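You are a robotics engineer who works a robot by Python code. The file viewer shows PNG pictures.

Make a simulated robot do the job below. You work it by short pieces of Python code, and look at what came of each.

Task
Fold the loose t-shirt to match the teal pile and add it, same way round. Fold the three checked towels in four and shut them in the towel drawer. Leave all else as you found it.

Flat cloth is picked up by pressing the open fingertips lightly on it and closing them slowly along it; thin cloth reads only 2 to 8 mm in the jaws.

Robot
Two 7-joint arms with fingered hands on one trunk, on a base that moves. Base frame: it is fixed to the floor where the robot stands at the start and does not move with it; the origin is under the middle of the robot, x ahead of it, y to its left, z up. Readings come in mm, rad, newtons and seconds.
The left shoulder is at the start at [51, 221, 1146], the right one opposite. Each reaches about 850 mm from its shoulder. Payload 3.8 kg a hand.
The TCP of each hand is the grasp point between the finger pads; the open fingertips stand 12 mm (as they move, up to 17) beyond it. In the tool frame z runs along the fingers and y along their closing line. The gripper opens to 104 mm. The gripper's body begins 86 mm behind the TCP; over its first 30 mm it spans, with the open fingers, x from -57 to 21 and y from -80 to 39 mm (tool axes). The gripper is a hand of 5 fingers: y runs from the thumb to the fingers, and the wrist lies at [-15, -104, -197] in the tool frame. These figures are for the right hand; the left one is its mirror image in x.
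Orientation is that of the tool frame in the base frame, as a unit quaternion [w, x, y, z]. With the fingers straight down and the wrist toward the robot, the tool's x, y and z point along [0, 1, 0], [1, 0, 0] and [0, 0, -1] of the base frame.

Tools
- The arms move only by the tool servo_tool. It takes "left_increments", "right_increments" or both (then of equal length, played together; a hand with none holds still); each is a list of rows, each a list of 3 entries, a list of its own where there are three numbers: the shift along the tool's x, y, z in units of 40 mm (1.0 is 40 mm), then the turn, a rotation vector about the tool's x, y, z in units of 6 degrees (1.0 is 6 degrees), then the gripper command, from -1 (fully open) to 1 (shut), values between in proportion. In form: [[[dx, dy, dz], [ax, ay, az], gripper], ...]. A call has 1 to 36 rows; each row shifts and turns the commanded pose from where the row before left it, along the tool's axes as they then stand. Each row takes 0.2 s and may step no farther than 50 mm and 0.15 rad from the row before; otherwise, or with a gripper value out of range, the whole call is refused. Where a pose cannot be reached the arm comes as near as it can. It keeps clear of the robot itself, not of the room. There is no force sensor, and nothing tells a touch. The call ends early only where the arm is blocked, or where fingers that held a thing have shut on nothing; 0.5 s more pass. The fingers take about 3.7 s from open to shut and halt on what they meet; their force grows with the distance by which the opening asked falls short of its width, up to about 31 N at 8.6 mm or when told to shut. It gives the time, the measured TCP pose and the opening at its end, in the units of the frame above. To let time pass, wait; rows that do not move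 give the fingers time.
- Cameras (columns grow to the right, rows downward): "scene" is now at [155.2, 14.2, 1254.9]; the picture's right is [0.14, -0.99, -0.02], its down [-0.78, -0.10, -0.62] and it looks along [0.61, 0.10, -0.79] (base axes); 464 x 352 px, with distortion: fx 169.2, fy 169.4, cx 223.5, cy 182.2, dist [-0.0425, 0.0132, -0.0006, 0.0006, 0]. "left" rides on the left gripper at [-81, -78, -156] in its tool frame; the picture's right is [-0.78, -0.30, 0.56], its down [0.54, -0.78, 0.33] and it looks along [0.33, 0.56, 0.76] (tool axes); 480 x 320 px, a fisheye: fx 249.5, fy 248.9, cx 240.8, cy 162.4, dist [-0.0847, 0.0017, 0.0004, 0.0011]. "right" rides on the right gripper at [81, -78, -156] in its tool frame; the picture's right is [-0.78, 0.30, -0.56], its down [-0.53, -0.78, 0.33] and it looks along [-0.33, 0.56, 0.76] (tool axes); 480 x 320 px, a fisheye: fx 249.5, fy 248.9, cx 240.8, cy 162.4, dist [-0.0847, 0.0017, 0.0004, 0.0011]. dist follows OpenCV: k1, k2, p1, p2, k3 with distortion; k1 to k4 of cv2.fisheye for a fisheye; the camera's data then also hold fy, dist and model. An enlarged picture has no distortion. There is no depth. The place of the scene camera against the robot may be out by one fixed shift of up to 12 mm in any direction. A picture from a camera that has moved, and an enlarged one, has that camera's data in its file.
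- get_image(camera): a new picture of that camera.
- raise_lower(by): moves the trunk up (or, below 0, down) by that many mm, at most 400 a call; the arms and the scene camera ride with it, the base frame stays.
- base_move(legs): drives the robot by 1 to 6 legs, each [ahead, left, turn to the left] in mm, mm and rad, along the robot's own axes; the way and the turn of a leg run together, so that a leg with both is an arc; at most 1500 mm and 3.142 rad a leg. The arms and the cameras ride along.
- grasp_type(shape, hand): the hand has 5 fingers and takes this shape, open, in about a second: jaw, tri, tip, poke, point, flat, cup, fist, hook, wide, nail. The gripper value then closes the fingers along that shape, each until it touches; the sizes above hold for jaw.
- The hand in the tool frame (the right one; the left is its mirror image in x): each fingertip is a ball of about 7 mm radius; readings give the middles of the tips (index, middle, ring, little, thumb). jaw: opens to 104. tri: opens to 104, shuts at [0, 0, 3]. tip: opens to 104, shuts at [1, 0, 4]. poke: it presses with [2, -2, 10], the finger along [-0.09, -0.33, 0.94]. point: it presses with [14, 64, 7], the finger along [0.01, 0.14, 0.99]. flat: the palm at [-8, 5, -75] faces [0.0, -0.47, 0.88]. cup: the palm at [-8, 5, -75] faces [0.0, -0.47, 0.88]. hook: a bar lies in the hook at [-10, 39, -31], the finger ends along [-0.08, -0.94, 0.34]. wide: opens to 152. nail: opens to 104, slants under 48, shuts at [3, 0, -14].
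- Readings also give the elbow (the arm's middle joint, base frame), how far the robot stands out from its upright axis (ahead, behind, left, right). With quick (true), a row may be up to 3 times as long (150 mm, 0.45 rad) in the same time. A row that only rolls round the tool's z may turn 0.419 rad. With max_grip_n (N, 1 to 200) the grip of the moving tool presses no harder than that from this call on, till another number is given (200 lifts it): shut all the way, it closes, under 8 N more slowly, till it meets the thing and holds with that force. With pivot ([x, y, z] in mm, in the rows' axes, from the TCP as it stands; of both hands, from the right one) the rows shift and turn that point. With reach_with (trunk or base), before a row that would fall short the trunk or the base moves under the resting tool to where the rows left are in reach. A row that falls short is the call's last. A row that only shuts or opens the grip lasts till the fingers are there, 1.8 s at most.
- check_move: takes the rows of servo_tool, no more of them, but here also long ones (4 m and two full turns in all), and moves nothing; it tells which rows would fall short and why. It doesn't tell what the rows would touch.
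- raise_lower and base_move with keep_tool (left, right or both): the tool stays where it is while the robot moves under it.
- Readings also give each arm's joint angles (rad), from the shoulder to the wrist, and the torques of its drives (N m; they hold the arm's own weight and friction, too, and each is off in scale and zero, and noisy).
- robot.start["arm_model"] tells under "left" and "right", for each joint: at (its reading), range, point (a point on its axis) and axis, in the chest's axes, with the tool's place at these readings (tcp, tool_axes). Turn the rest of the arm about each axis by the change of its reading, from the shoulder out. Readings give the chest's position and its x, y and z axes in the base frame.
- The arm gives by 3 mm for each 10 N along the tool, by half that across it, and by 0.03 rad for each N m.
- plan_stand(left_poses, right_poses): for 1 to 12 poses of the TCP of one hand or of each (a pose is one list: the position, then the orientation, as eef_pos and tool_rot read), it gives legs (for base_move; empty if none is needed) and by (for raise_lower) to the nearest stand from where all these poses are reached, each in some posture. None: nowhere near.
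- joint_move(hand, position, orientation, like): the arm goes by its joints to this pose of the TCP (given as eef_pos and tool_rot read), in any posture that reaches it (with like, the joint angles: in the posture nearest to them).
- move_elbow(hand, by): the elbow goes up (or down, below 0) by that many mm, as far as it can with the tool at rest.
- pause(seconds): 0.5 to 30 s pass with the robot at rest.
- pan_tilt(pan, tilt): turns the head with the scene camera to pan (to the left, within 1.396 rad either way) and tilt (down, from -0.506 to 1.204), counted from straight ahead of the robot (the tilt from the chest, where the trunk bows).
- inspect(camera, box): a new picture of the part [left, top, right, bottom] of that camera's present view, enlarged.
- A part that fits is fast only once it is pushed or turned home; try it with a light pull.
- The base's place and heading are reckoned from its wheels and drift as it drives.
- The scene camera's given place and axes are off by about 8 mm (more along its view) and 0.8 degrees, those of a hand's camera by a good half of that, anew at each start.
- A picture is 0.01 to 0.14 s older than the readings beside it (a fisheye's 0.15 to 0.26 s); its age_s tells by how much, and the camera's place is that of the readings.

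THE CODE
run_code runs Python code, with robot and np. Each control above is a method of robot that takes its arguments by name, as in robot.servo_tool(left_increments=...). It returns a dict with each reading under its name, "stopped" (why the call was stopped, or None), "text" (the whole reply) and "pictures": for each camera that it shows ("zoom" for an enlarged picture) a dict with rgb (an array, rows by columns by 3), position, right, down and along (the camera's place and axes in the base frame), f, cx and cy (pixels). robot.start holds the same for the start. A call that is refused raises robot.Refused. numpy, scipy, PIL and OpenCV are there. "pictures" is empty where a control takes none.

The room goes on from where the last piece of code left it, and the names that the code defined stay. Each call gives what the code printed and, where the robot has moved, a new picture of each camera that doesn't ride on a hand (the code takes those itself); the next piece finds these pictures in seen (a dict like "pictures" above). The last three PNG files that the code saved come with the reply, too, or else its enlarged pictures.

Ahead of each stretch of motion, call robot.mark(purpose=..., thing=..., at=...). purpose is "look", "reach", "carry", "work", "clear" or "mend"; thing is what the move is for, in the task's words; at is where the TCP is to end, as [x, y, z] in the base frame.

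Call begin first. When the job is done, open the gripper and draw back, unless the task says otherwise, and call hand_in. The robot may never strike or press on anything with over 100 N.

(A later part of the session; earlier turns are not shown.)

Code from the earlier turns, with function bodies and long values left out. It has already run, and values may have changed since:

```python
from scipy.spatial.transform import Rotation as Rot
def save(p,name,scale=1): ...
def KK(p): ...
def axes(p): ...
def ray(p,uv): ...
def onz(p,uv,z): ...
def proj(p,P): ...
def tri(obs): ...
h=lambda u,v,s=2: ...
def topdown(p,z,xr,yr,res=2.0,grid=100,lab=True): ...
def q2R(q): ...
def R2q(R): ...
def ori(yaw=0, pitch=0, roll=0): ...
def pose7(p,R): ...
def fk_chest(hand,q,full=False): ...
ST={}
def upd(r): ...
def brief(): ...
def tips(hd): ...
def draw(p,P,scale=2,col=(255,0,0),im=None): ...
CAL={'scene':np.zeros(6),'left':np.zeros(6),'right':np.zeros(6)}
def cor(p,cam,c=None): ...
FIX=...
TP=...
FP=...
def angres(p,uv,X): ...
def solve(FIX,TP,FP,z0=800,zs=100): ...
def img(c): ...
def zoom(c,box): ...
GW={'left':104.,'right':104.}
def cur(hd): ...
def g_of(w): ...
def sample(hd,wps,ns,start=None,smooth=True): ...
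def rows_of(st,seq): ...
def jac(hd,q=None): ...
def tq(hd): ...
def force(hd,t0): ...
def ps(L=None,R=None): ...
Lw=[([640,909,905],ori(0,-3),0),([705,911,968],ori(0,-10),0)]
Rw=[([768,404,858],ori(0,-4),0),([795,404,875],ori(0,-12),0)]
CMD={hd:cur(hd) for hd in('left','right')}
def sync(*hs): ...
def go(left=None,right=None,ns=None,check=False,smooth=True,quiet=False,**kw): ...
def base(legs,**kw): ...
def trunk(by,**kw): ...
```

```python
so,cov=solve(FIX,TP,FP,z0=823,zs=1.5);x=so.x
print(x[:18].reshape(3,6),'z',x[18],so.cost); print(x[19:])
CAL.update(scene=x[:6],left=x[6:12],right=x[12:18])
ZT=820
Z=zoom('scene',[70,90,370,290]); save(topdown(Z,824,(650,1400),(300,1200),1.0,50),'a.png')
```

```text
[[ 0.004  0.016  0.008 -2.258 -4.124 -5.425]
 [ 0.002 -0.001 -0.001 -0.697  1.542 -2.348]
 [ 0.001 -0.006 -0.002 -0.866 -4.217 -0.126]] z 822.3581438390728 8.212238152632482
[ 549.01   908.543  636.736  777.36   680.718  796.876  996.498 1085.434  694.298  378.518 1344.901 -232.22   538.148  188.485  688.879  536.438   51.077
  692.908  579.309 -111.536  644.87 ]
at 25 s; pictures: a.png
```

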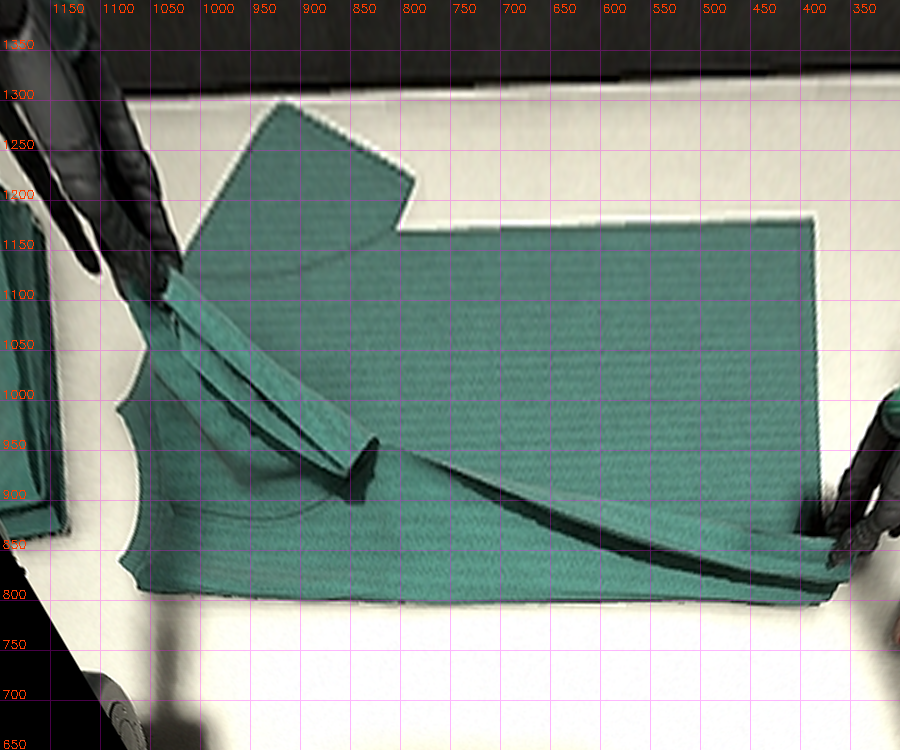

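```python
Lw=[([925,913,915],ori(0,-20),0),([945,914,856],ori(0,-32),0)]
Rw=[([820,405,872],ori(0,-24),0),([834,405,853],ori(0,-32),0)]
if go(left=Lw,right=Rw,ns=[4,5],check=True):
    go(left=Lw,right=Rw,ns=[4,5]); brief()
Z=zoom('scene',[70,90,370,290]); save(topdown(Z,824,(650,1400),(300,1200),1.0,50),'a.png');save(Z,'b.png',2)
```

```text
max step 17 mm 0.042 rad; every row is in reach
left at [945.6 913.2 855.9] err [ 0.6 -0.8 -0.1] ang 0.003 w 5.5
right at [833.7 404.9 852.6] err [-0.3 -0.1 -0.4] ang 0.003 w 5.3
left [945.6 913.2 855.9] ypr [ -0.1 -32.1  -0.1] w 5.5 elb [645.0, 966.8, 996.1] q [1.061, 0.258, -0.333, 1.065, 0.433, -1.822, 0.155]
right [833.7 404.9 852.6] ypr [ -0.1 -32.1   0.1] w 5.3 elb [557.0, 274.1, 978.9] q [0.768, 0.733, -0.468, 1.684, 0.885, -1.845, 0.445]
t 26.9 base [355.9, 679.6, 0.002] chest [362.9, 679.6, 1151.9] [0.9899, 0.0019, -0.1418] trunk [-224.0, 233.0] out [680.0, 370.0, 350.0, 480.0]
at 27 s; pictures: scene, a.png, b.png
```

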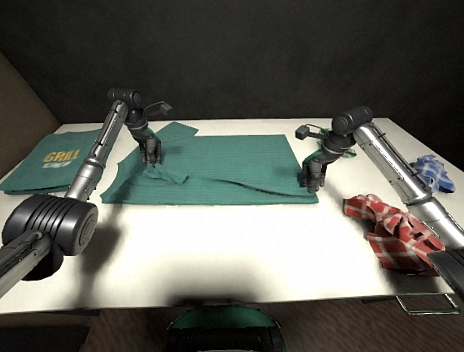

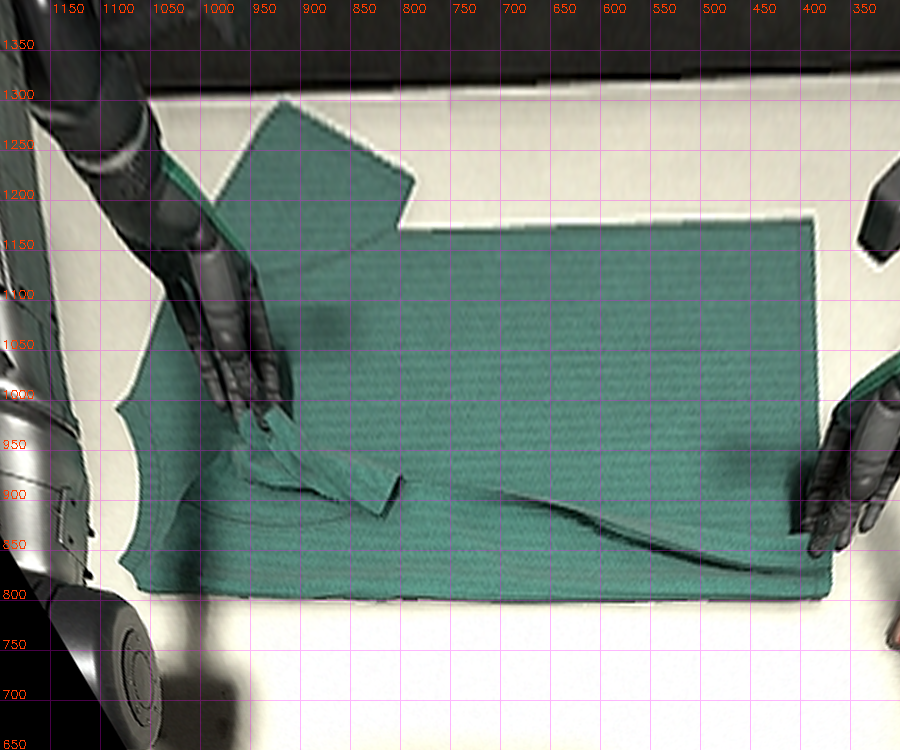

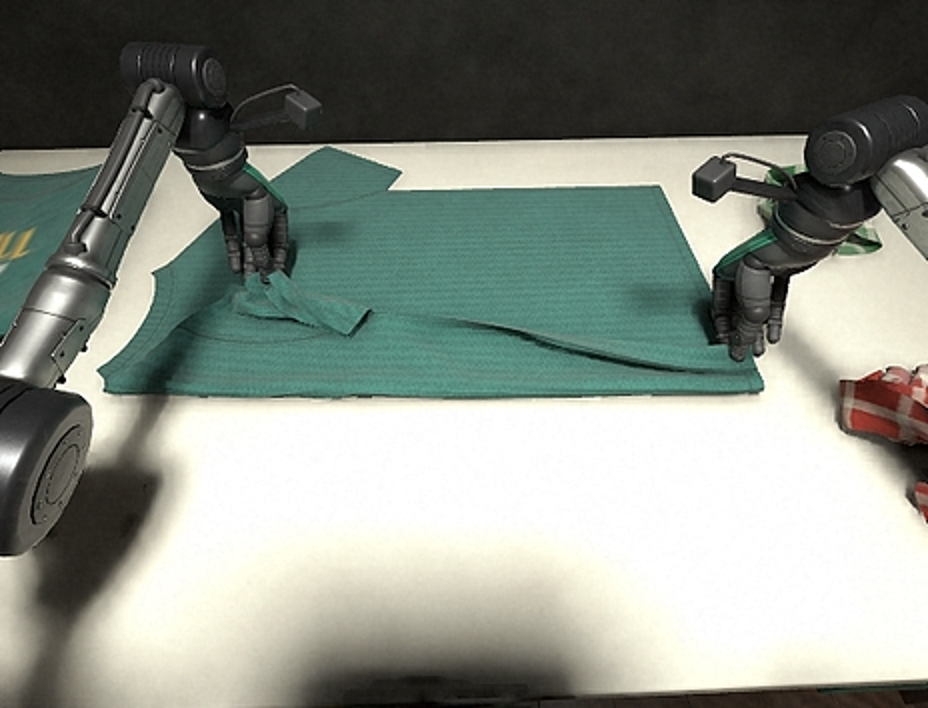

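```python
Lw=[([972,912,853],ori(0,-34),0),([990,912,856],ori(0,-34),36),([1015,912,858],ori(0,-34),44)]
Rw=[([838,407,851],ori(0,-34),0),([856,407,855],ori(0,-34),36),([881,407,857],ori(0,-34),44)]
if go(left=Lw,right=Rw,ns=[3,7,4],check=True):
    go(left=Lw,right=Rw,ns=[3,7,4]); brief()
Z=zoom('scene',[100,110,340,230]);save(Z,'b.png',2);save(img('left'),'a.png',2);save(img('right'),'c.png',2)
```

```text
max step 11 mm 0.012 rad; left hand would fall short: row 12, 13, 14 (row 12: the arm is stretched; short by 4.0 mm and 0.0 rad; the last pose is in reach with the trunk moved by -50.0 mm; with reach_with the robot looks for a place from which the rows are in reach)
at 27 s; pictures: scene, b.png, a.png, c.png
```

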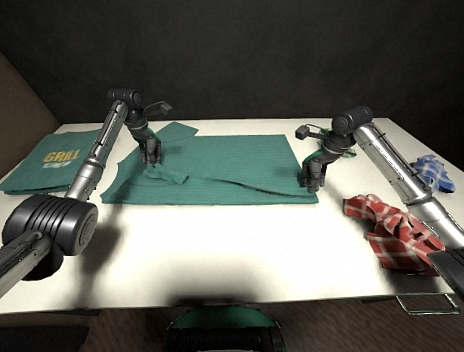

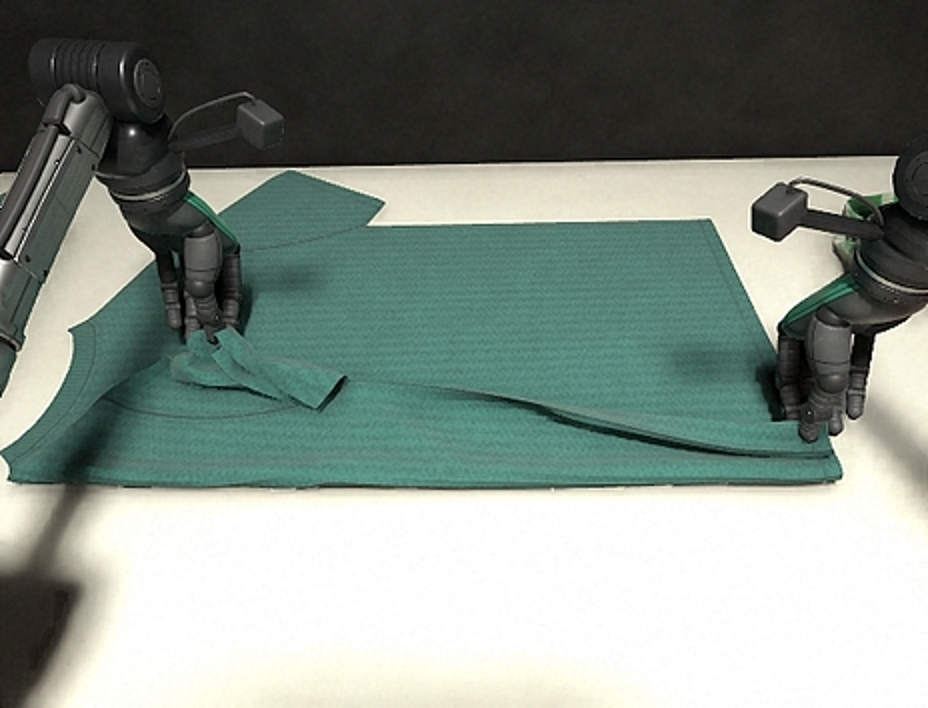

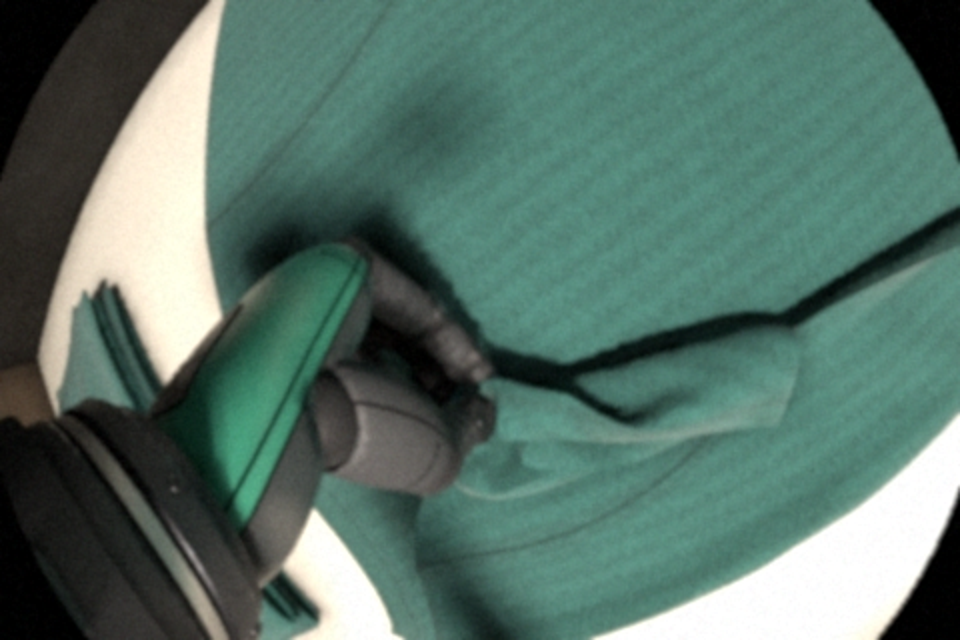

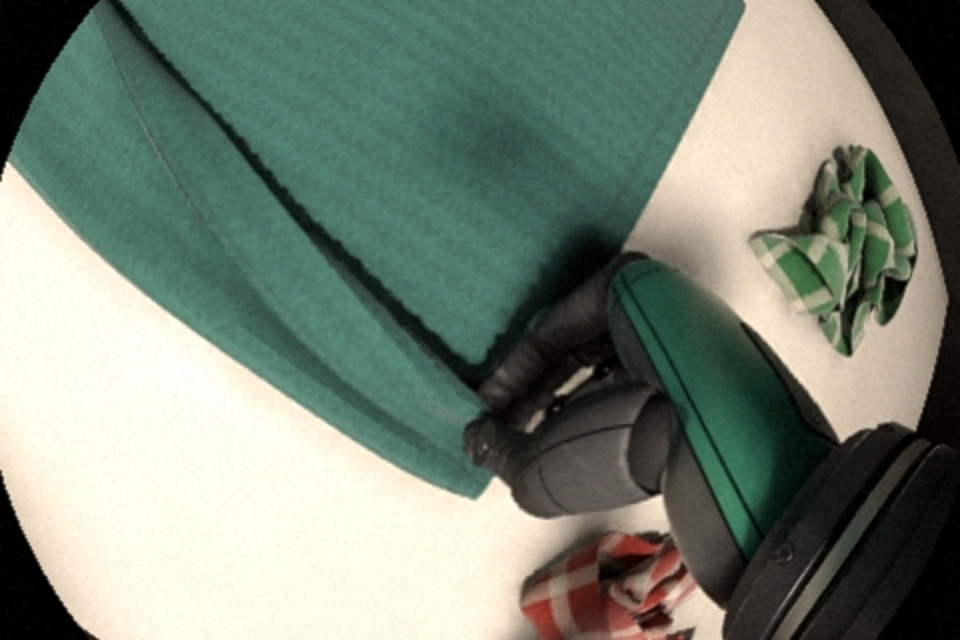

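```python
Lw=[([982,912,852],ori(0,-28),0),([1000,912,853],ori(0,-24),36),([1028,912,853],ori(0,-18),44)]
Rw=[([838,407,851],ori(0,-36),0),([856,407,855],ori(0,-36),36),([884,407,855],ori(0,-28),44)]
if go(left=Lw,right=Rw,ns=[4,7,4],check=True):
    go(left=Lw,right=Rw,ns=[4,7,4]); brief()
Z=zoom('scene',[100,110,340,230]);save(Z,'b.png',2);save(img('left'),'a.png',2);save(img('right'),'c.png',2)
```

```text
max step 12 mm 0.035 rad; every row is in reach
left at [1027.6  911.9  852.9] err [-0.4 -0.1 -0.1] ang 0.008 w 42.0
right at [883.7 406.8 855.3] err [-0.3 -0.2  0.3] ang 0.003 w 42.2
left [1027.6  911.9  852.9] ypr [ -0.4 -18.2  -0.2] w 42.0 elb [665.0, 950.0, 1025.2] q [1.187, 0.202, -0.346, 0.817, 0.38, -1.475, 0.098]
right [883.7 406.8 855.3] ypr [ -0.2 -28.1   0. ] w 42.2 elb [584.0, 282.1, 997.9] q [0.927, 0.709, -0.597, 1.52, 0.888, -1.73, 0.415]
t 30.4 base [355.9, 679.6, 0.002] chest [363.0, 679.6, 1151.2] [0.9898, 0.0019, -0.1427] trunk [-224.0, 233.0] out [750.0, 370.0, 330.0, 480.0]
at 30 s; pictures: scene, b.png, a.png, c.png
```

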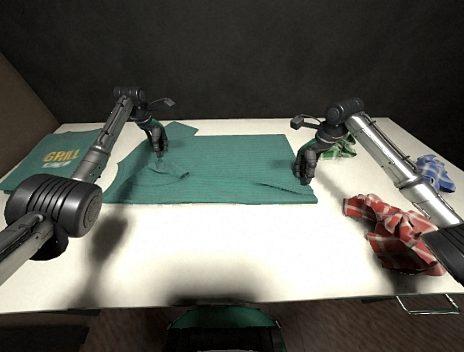

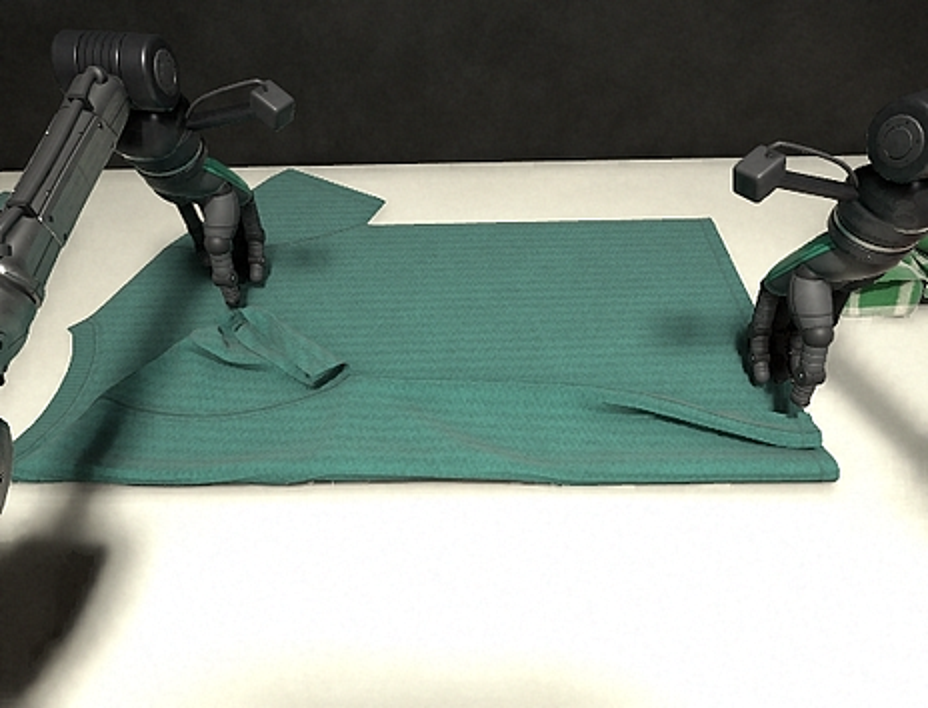

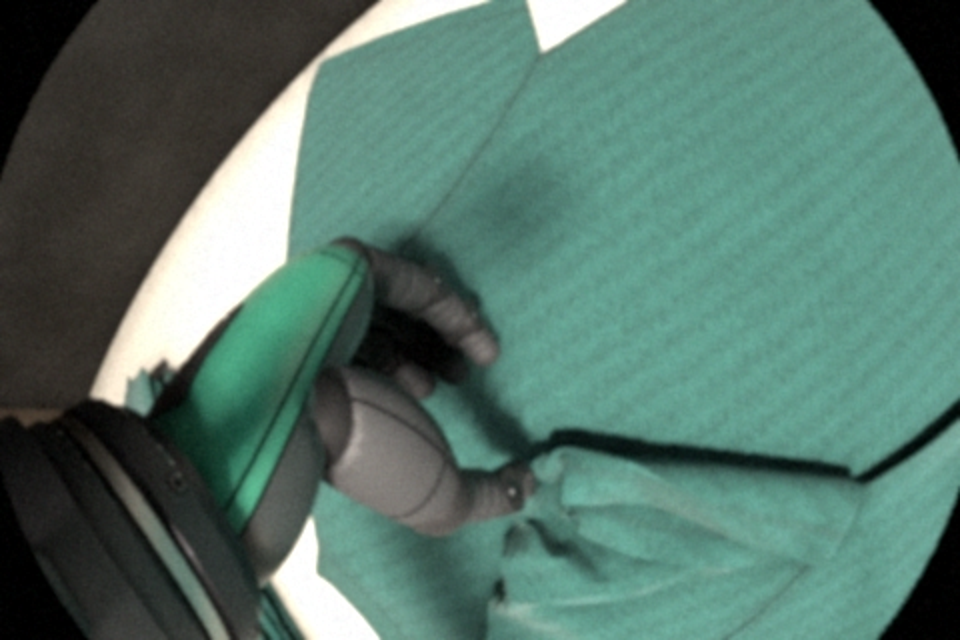

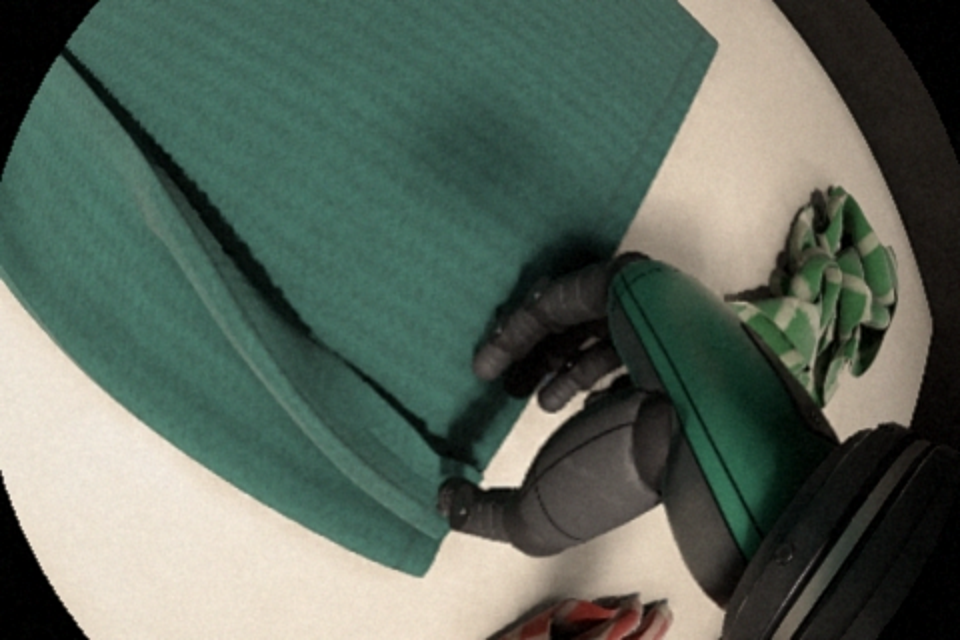

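```python
Z1=zoom('scene',[135,140,205,193]);Z2=zoom('scene',[250,155,330,215])
save(Z1,'a.png',2);save(Z2,'b.png',2)
save(np.hstack([topdown(Z1,835,(780,1080),(750,1080),0.6,50),topdown(Z2,832,(780,1080),(350,650),0.6,50)]),'c.png')
```

```text
at 30 s; pictures: a.png, b.png, c.png
```

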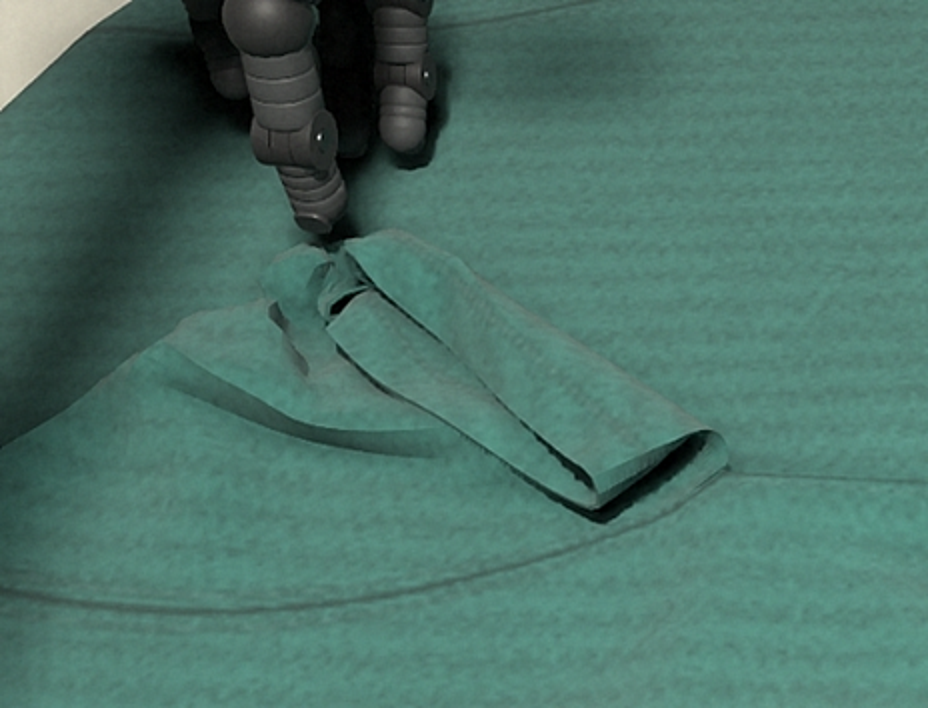

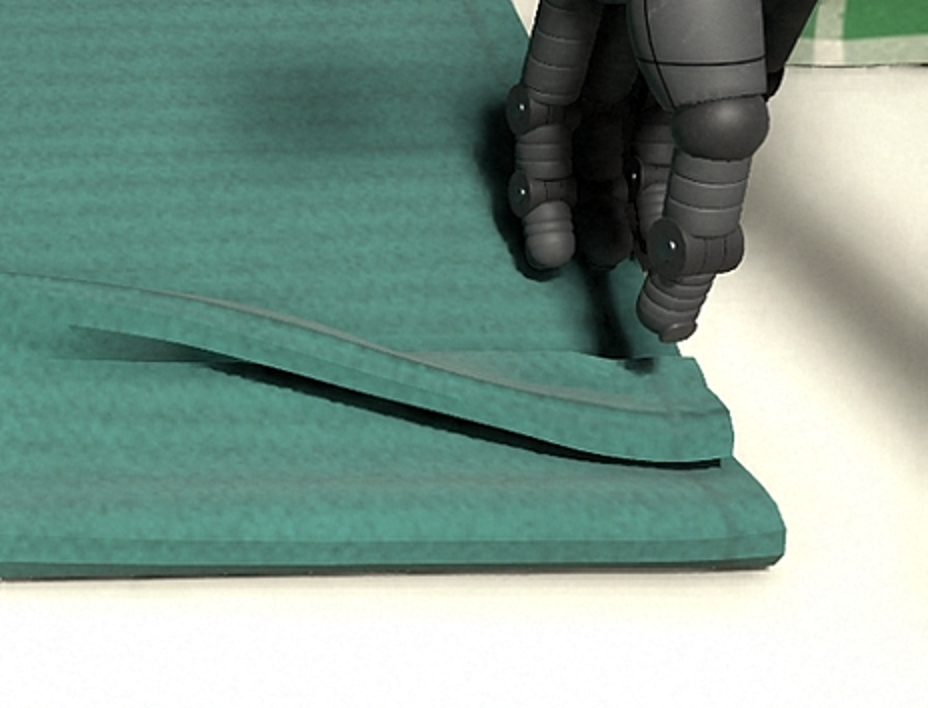

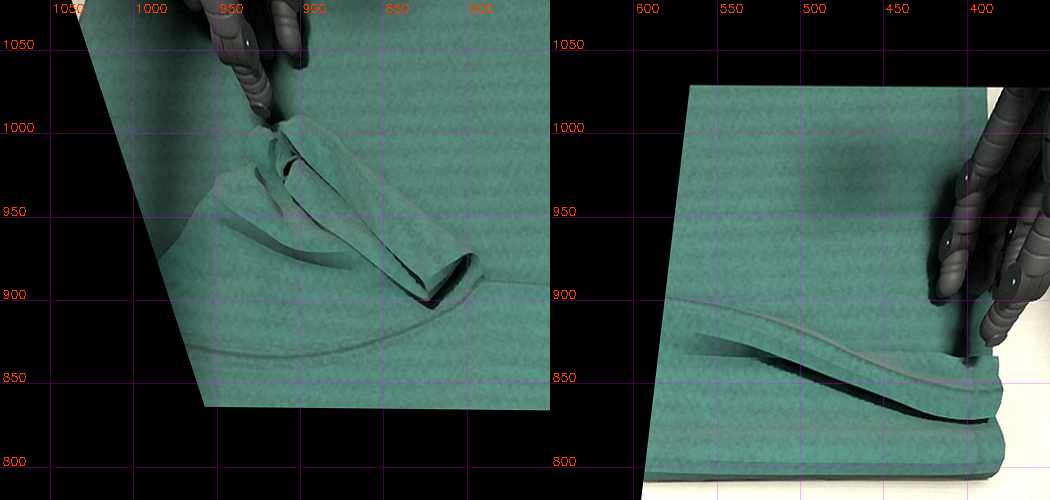

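```python
def thumb_at(hd,P,R,w):
    # TCP so that the thumb ball's lowest point is at P
    return np.array(P,float)+[0,0,7]-R@np.array([0,-(w/2+7.5),3.])
Rl=ori(-10,25);Rr=ori(0,25)
Lw=[(thumb_at('left',[950,895,868],Rl,44),ori(-6,8),44),(thumb_at('left',[918,893,850],Rl,44),Rl,44),(thumb_at('left',[925,890,830],Rl,44),Rl,44),(thumb_at('left',[1060,858,829],Rl,44),Rl,44),(thumb_at('left',[1085,865,880],Rl,44),Rl,44)]
Rw=[(thumb_at('right',[830,415,870],Rr,44),ori(0,2),44),(thumb_at('right',[808,420,852],Rr,44),Rr,44),(thumb_at('right',[816,420,831],Rr,44),Rr,44),(thumb_at('right',[935,420,829],Rr,44),Rr,44),(thumb_at('right',[965,420,880],Rr,44),Rr,44)]
ns=[5,4,3,11,3]
robot.mark(purpose='work',thing='loose t-shirt',at=Lw[3][0].tolist())
if go(left=Lw,right=Rw,ns=ns,check=True):
    go(left=Lw,right=Rw,ns=ns); brief()
Z=zoom('scene',[100,110,340,230]);save(Z,'b.png',2);save(topdown(Z,826,(650,1400),(300,1200),1.0,50),'a.png')
```

```text
max step 24 mm 0.105 rad; every row is in reach
left at [1109.8  860.5  902.5] err [-0.3 -0.1  0.3] ang 0.003 w 43.7
right at [989.5 419.6 902.5] err [-1.  -0.4  0.3] ang 0.006 w 42.5
left [1109.8  860.5  902.5] ypr [-10.   24.8  -0. ] w 43.7 elb [622.0, 959.1, 960.1] q [0.915, 0.23, -0.311, 1.196, 0.365, -0.813, 0.038]
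right [989.5 419.6 902.5] ypr [-0.3 25.  -0.1] w 42.5 elb [525.1, 258.1, 969.8] q [0.625, 0.805, -0.496, 1.829, 0.318, -0.923, 0.693]
t 35.9 base [355.9, 679.6, 0.002] chest [362.8, 679.8, 1151.5] [0.9898, 0.0018, -0.1423] trunk [-224.0, 233.0] out [810.0, 370.0, 340.0, 500.0]
at 36 s; pictures: scene, b.png, a.png
```

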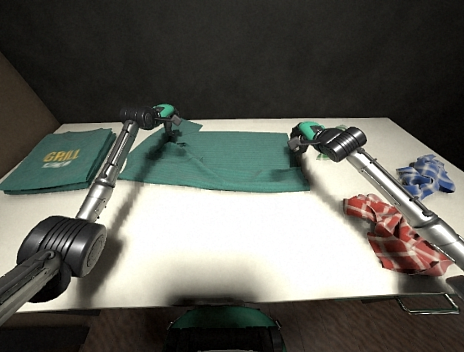

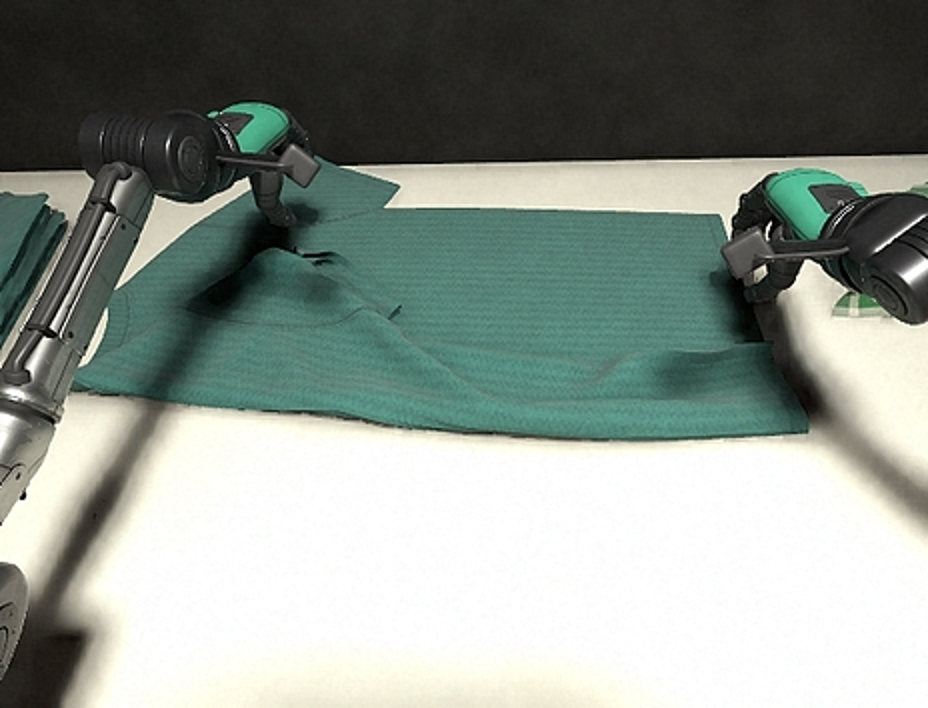

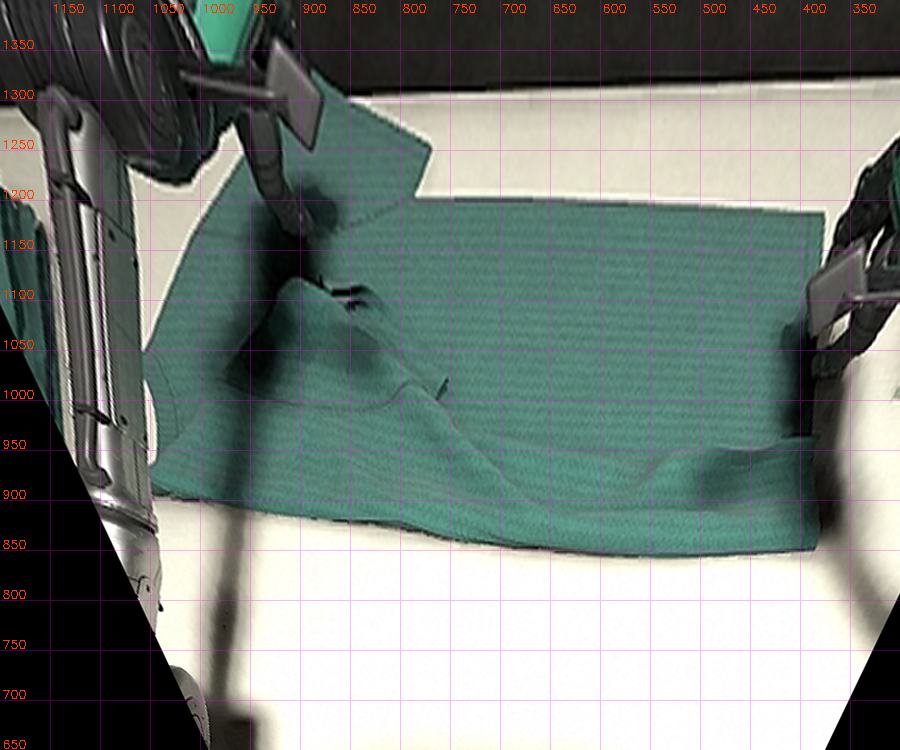

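```python
def finger_at(hd,P,R,w):
    # TCP so that the middle of index/middle finger balls' lowest point is at P
    sx=2 if hd=='left' else -2
    return np.array(P,float)+[0,0,7]-R@np.array([sx,(w/2+7.5),3.6])
Rf=ori(0,-10)
Lw=[(finger_at('left',[905,985,880],Rf,44),Rf,44)];Rw=[(finger_at('right',[865,430,880],Rf,44),Rf,44)]
robot.mark(purpose='mend',thing='loose t-shirt',at=Lw[0][0].tolist())
if go(left=Lw,right=Rw,ns=[10],check=True): go(left=Lw,right=Rw,ns=[10])
Z=zoom('scene',[100,110,340,230]);save(Z,'b.png',2);save(topdown(Z,826,(650,1400),(300,1200),1.0,50),'a.png')
save(np.hstack([img('left')['rgb'],img('right')['rgb']]),'c.png',1.5)
```

```text
max step 26 mm 0.063 rad; every row is in reach
left at [876.  983.7 895.5] err [-0.6  0.7 -0.2] ang 0.004 w 43.7
right at [835.3 431.6 895.3] err [-1.3 -0.4 -0.4] ang 0.006 w 42.5
at 38 s; pictures: scene, b.png, a.png, c.png
```

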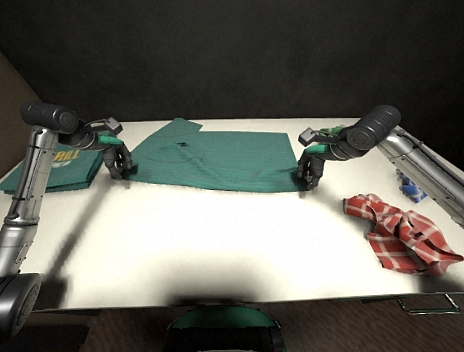

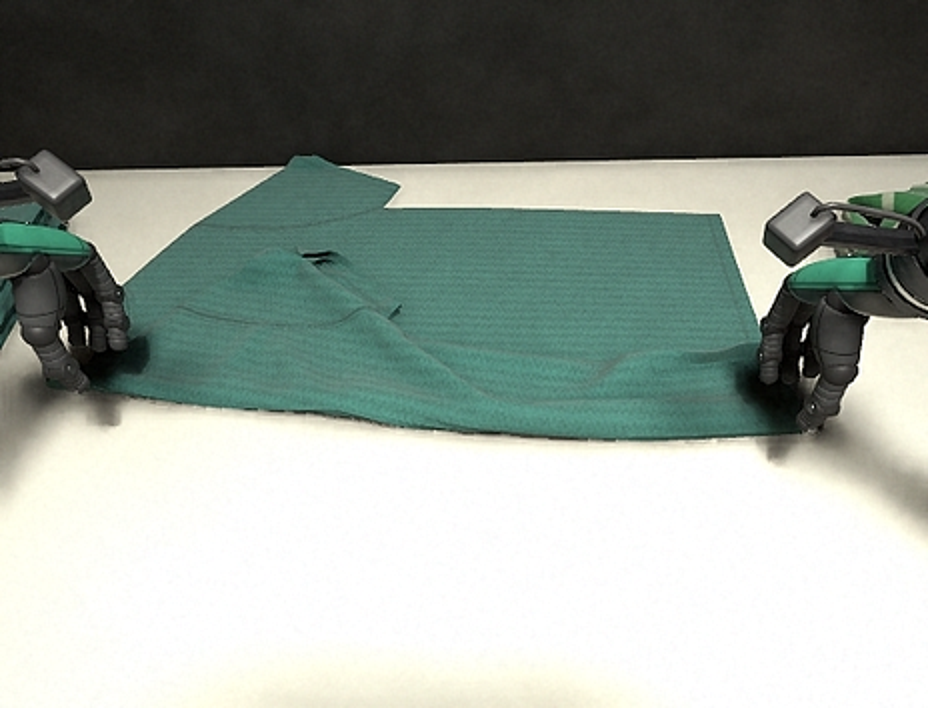

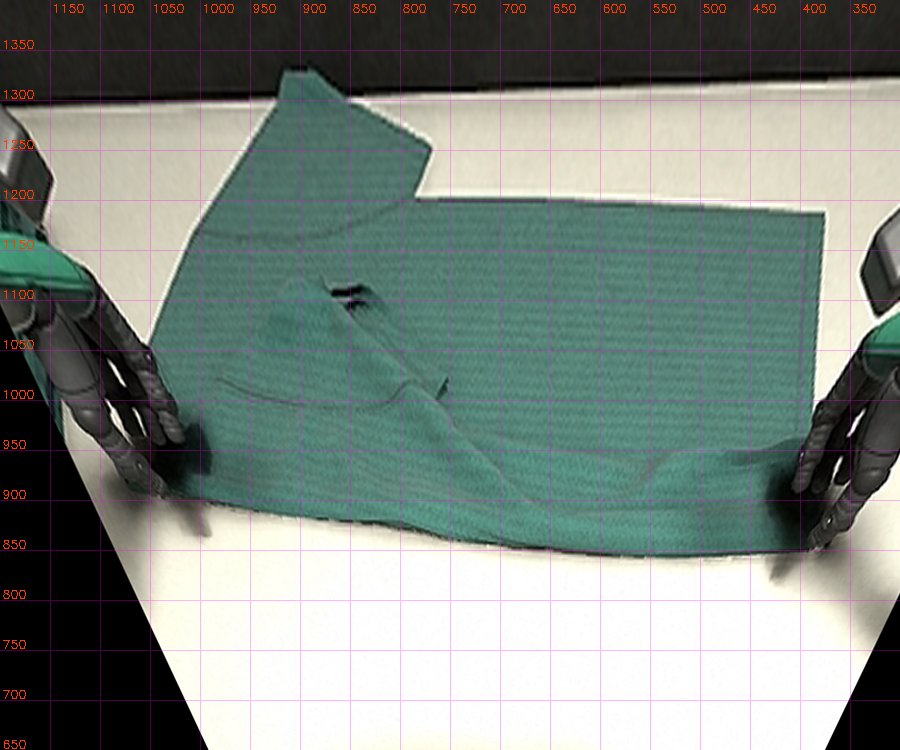

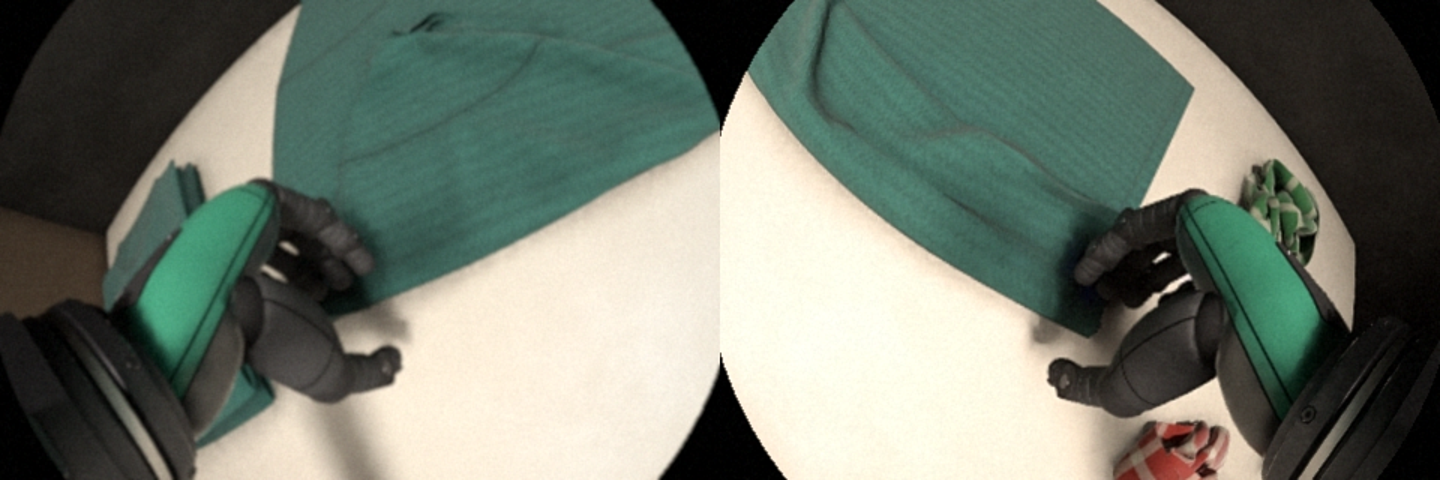

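```python
Rl=ori(0,-10);Rr=ori(10,-10)
F=finger_at
Lw=[(F('left',[916,1000,840],Rl,44),Rl,44),(F('left',[916,1000,824.5],Rl,44),Rl,44),(F('left',[880,1010,824.5],Rl,44),Rl,44),(F('left',[815,1026,824.5],Rl,44),Rl,44),(F('left',[730,1030,824.5],Rl,44),Rl,44)]
Rw=[(F('right',[865,425,840],Rr,44),Rr,44),(F('right',[865,425,824.5],Rr,44),Rr,44),(F('right',[848,425,824.5],Rr,44),Rr,44),(F('right',[812,423,824.5],Rr,44),Rr,44),(F('right',[730,421,824.5],Rr,44),Rr,44)]
ns=[3,3,4,5,8]
if go(left=Lw,right=Rw,ns=ns,check=True): go(left=Lw,right=Rw,ns=ns); brief()
Z=zoom('scene',[90,110,350,260]);save(Z,'b.png',2);save(topdown(Z,826,(600,1400),(300,1200),1.0,50),'a.png')
```

```text
max step 19 mm 0.058 rad; every row is in reach
left at [ 701.  1027.5  840.9] err [-0.6 -0.5  0.7] ang 0.008 w 43.9
right at [702.3 419.1 841.8] err [0.6 1.1 1.6] ang 0.006 w 43.7
left [ 701.  1027.5  840.9] ypr [-0.1 -9.8 -0.4] w 43.9 elb [336.0, 1062.0, 910.1] q [-0.236, 0.541, 0.456, 2.382, 0.696, -1.618, 0.117]
right [702.3 419.1 841.8] ypr [ 9.9 -9.7 -0.1] w 43.7 elb [434.1, 169.9, 1190.0] q [0.066, 1.763, -0.342, 2.478, 0.923, -0.85, 0.99]
t 43.4 base [355.9, 679.6, 0.002] chest [362.2, 679.9, 1151.3] [0.9899, 0.0018, -0.1415] trunk [-224.0, 233.0] out [420.0, 370.0, 450.0, 580.0]
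at 43 s; pictures: scene, b.png, a.png
```

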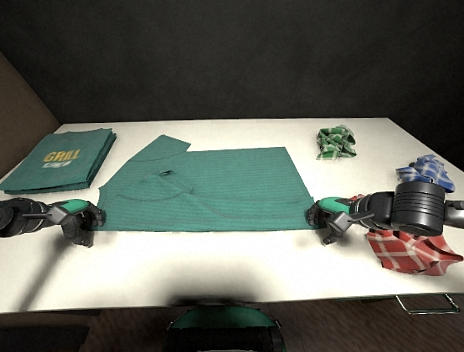

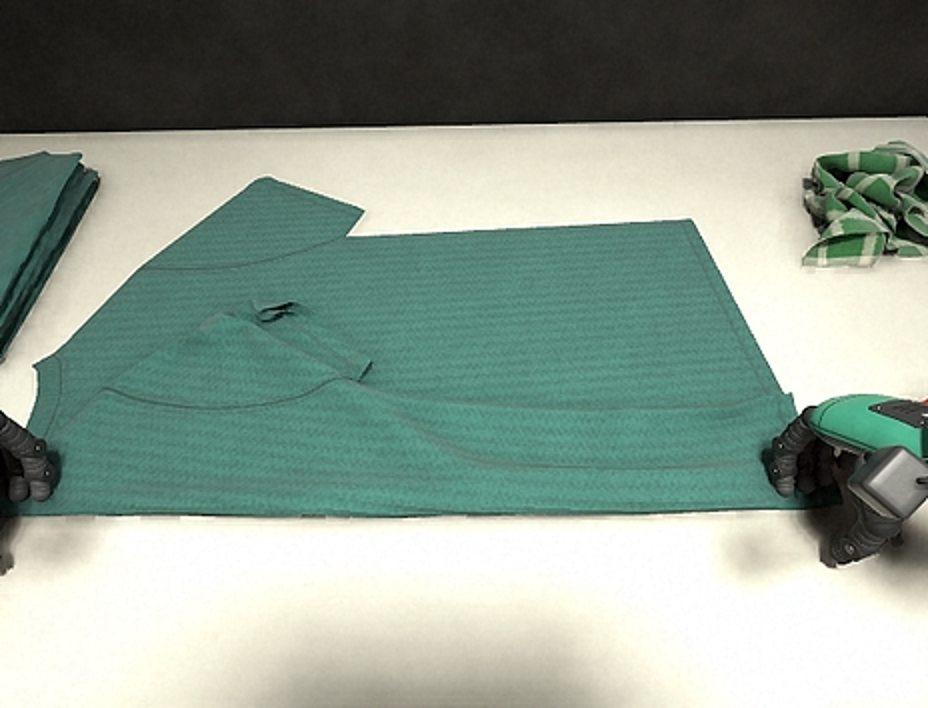

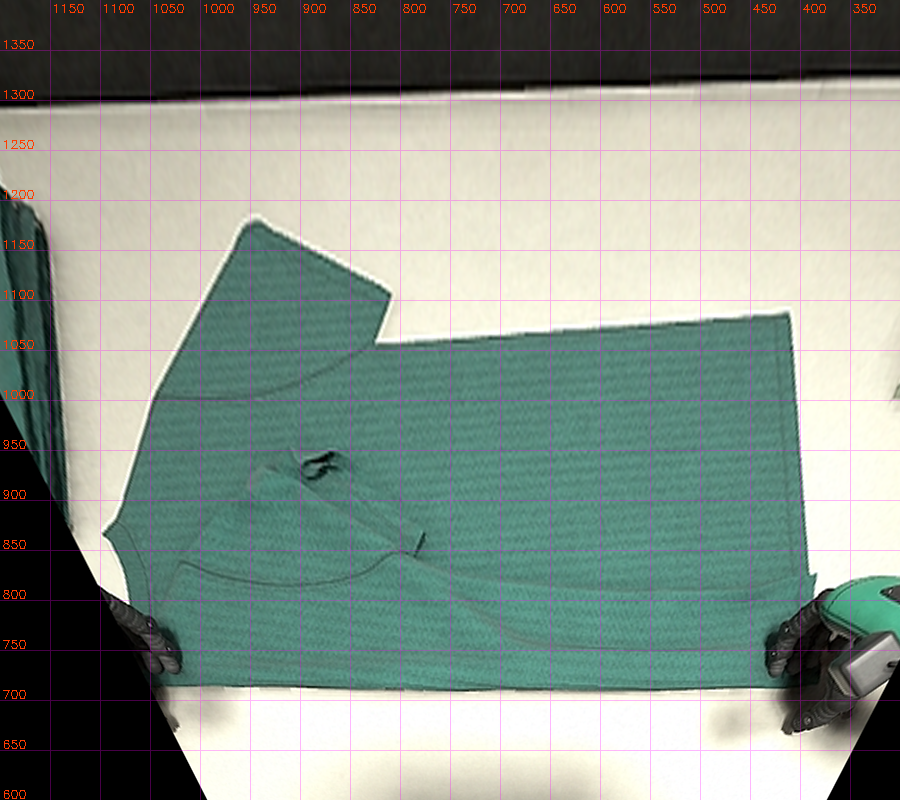

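```python
Lw=[([712,1020,885],ori(0,-8),44),([900,905,895],ori(-20,0),34)]
Rw=[([715,419,885],ori(8,-8),44),([930,425,895],ori(0,0),34)]
robot.mark(purpose='mend',thing='loose t-shirt',at=[925,895,842])
if go(left=Lw,right=Rw,ns=[3,9],check=True): go(left=Lw,right=Rw,ns=[3,9]); brief()
Z=zoom('scene',[125,145,205,205]);save(Z,'b.png',2)
Lz=zoom('left',[170,60,390,225]);save(Lz,'c.png',2);L6=img('left')
save(np.hstack([topdown(Z,835,(780,1030),(750,1050),0.6,50),topdown(L6,835,(780,1030),(750,1050),0.6,50)]),'a.png')
```

```text
max step 38 mm 0.042 rad; every row is in reach
left at [899.2 904.8 895.8] err [-0.8 -0.2  0.8] ang 0.005 w 33.8
right at [928.9 425.7 895.7] err [-1.1  0.7  0.7] ang 0.005 w 34.8
left [899.2 904.8 895.8] ypr [-19.8   0.2  -0.1] w 33.8 elb [535.0, 1049.0, 931.0] q [0.583, 0.552, -0.204, 1.892, 0.688, -1.504, 0.049]
right [928.9 425.7 895.7] ypr [-0.2  0.2  0.1] w 34.8 elb [583.8, 255.1, 1255.1] q [-0.766, 2.318, 0.555, 1.822, 1.21, -0.609, 1.189]
t 46.4 base [355.8, 679.6, 0.002] chest [361.7, 679.8, 1151.5] [0.99, 0.0019, -0.141] trunk [-224.0, 233.0] out [640.0, 370.0, 440.0, 510.0]
at 46 s; pictures: scene, b.png, c.png, a.png
```

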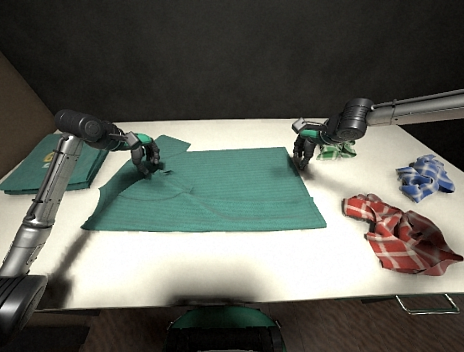

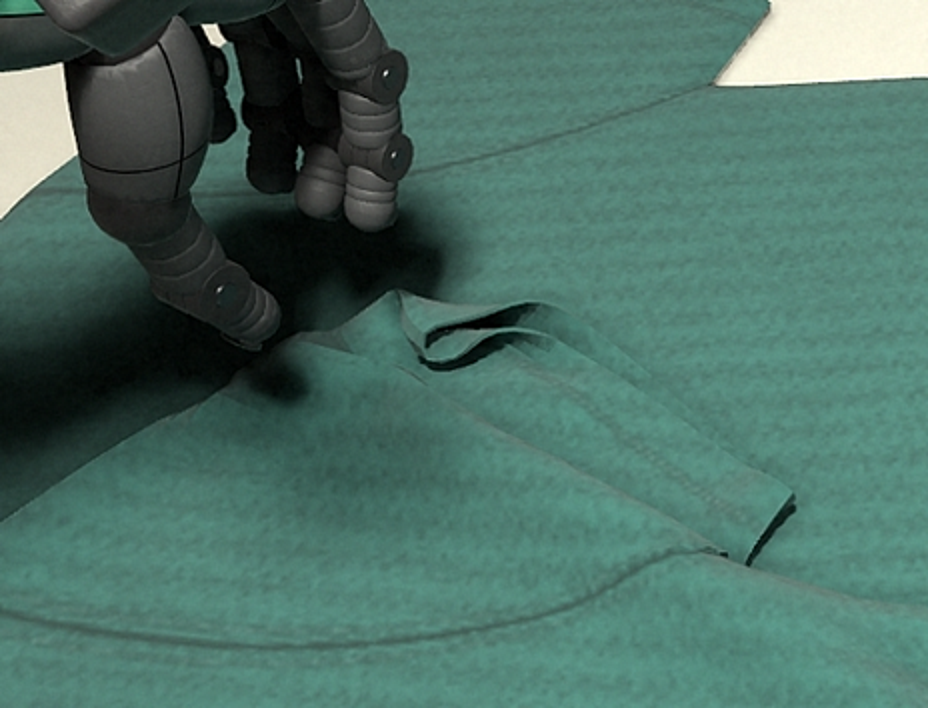

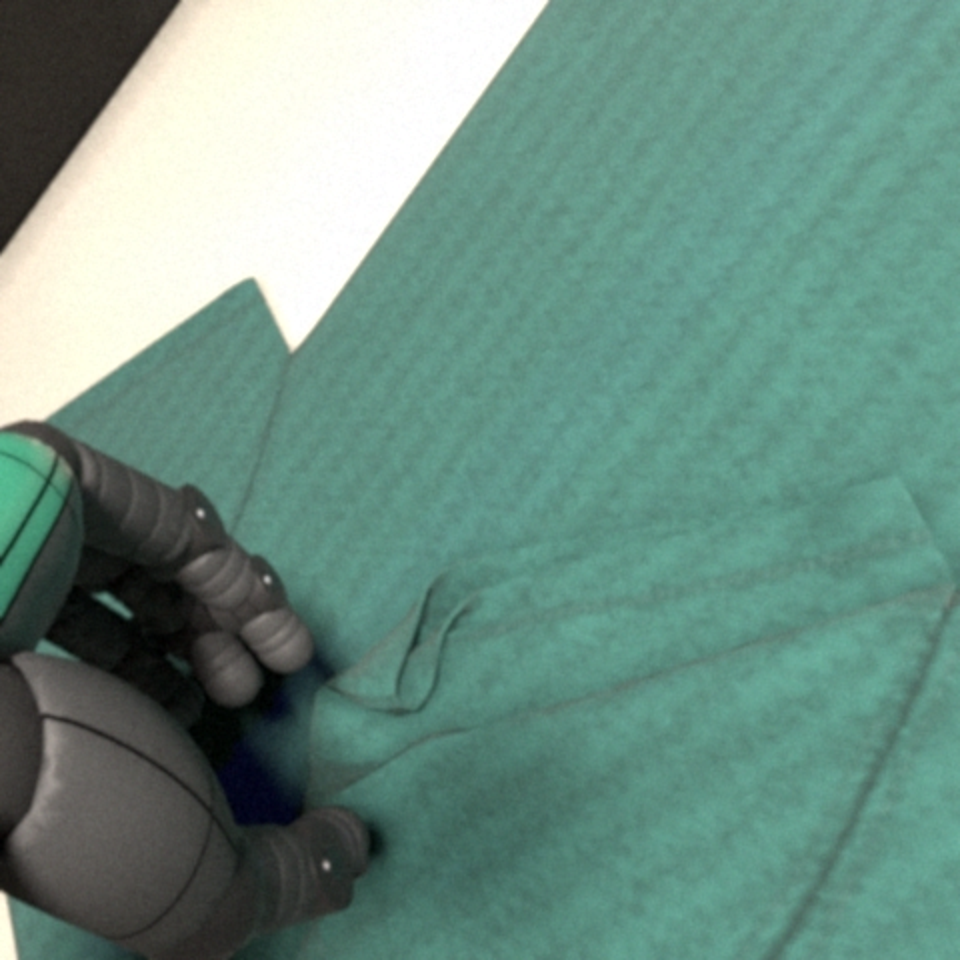

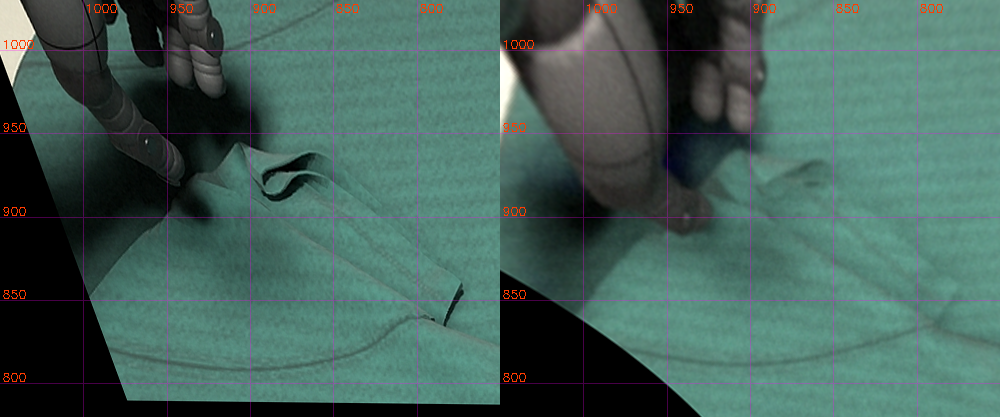

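```python
Rl=ori(-20,0)
Lw=[([926,902,862],Rl,34),([928,900,840],Rl,34),([929,900,839],Rl,12),(None,Rl,0),(None,Rl,0),([905,905,890],Rl,0)]
go(left=Lw,ns=[3,3,5,2,2,4]); brief()
Z=zoom('scene',[100,120,240,230]);save(Z,'b.png',2);save(img('left'),'c.png',2)
```

```text
left at [903.8 905.  890.3] err [-1.2  0.   0.3] ang 0.004 w 0.7
left [903.8 905.  890.3] ypr [-19.8   0.1  -0.1] w 0.7 elb [536.0, 1049.0, 931.1] q [0.588, 0.55, -0.213, 1.871, 0.684, -1.489, 0.044]
right [929.3 425.6 894.9] ypr [-0.2  0.3  0. ] w 34.8 elb [583.8, 255.1, 1255.1] q [-0.766, 2.318, 0.553, 1.824, 1.204, -0.611, 1.194]
t 51.7 base [355.9, 679.6, 0.002] chest [362.6, 679.8, 1151.4] [0.9899, 0.0018, -0.1418] trunk [-224.0, 233.0] out [640.0, 370.0, 440.0, 510.0]
at 52 s; pictures: scene, b.png, c.png
```

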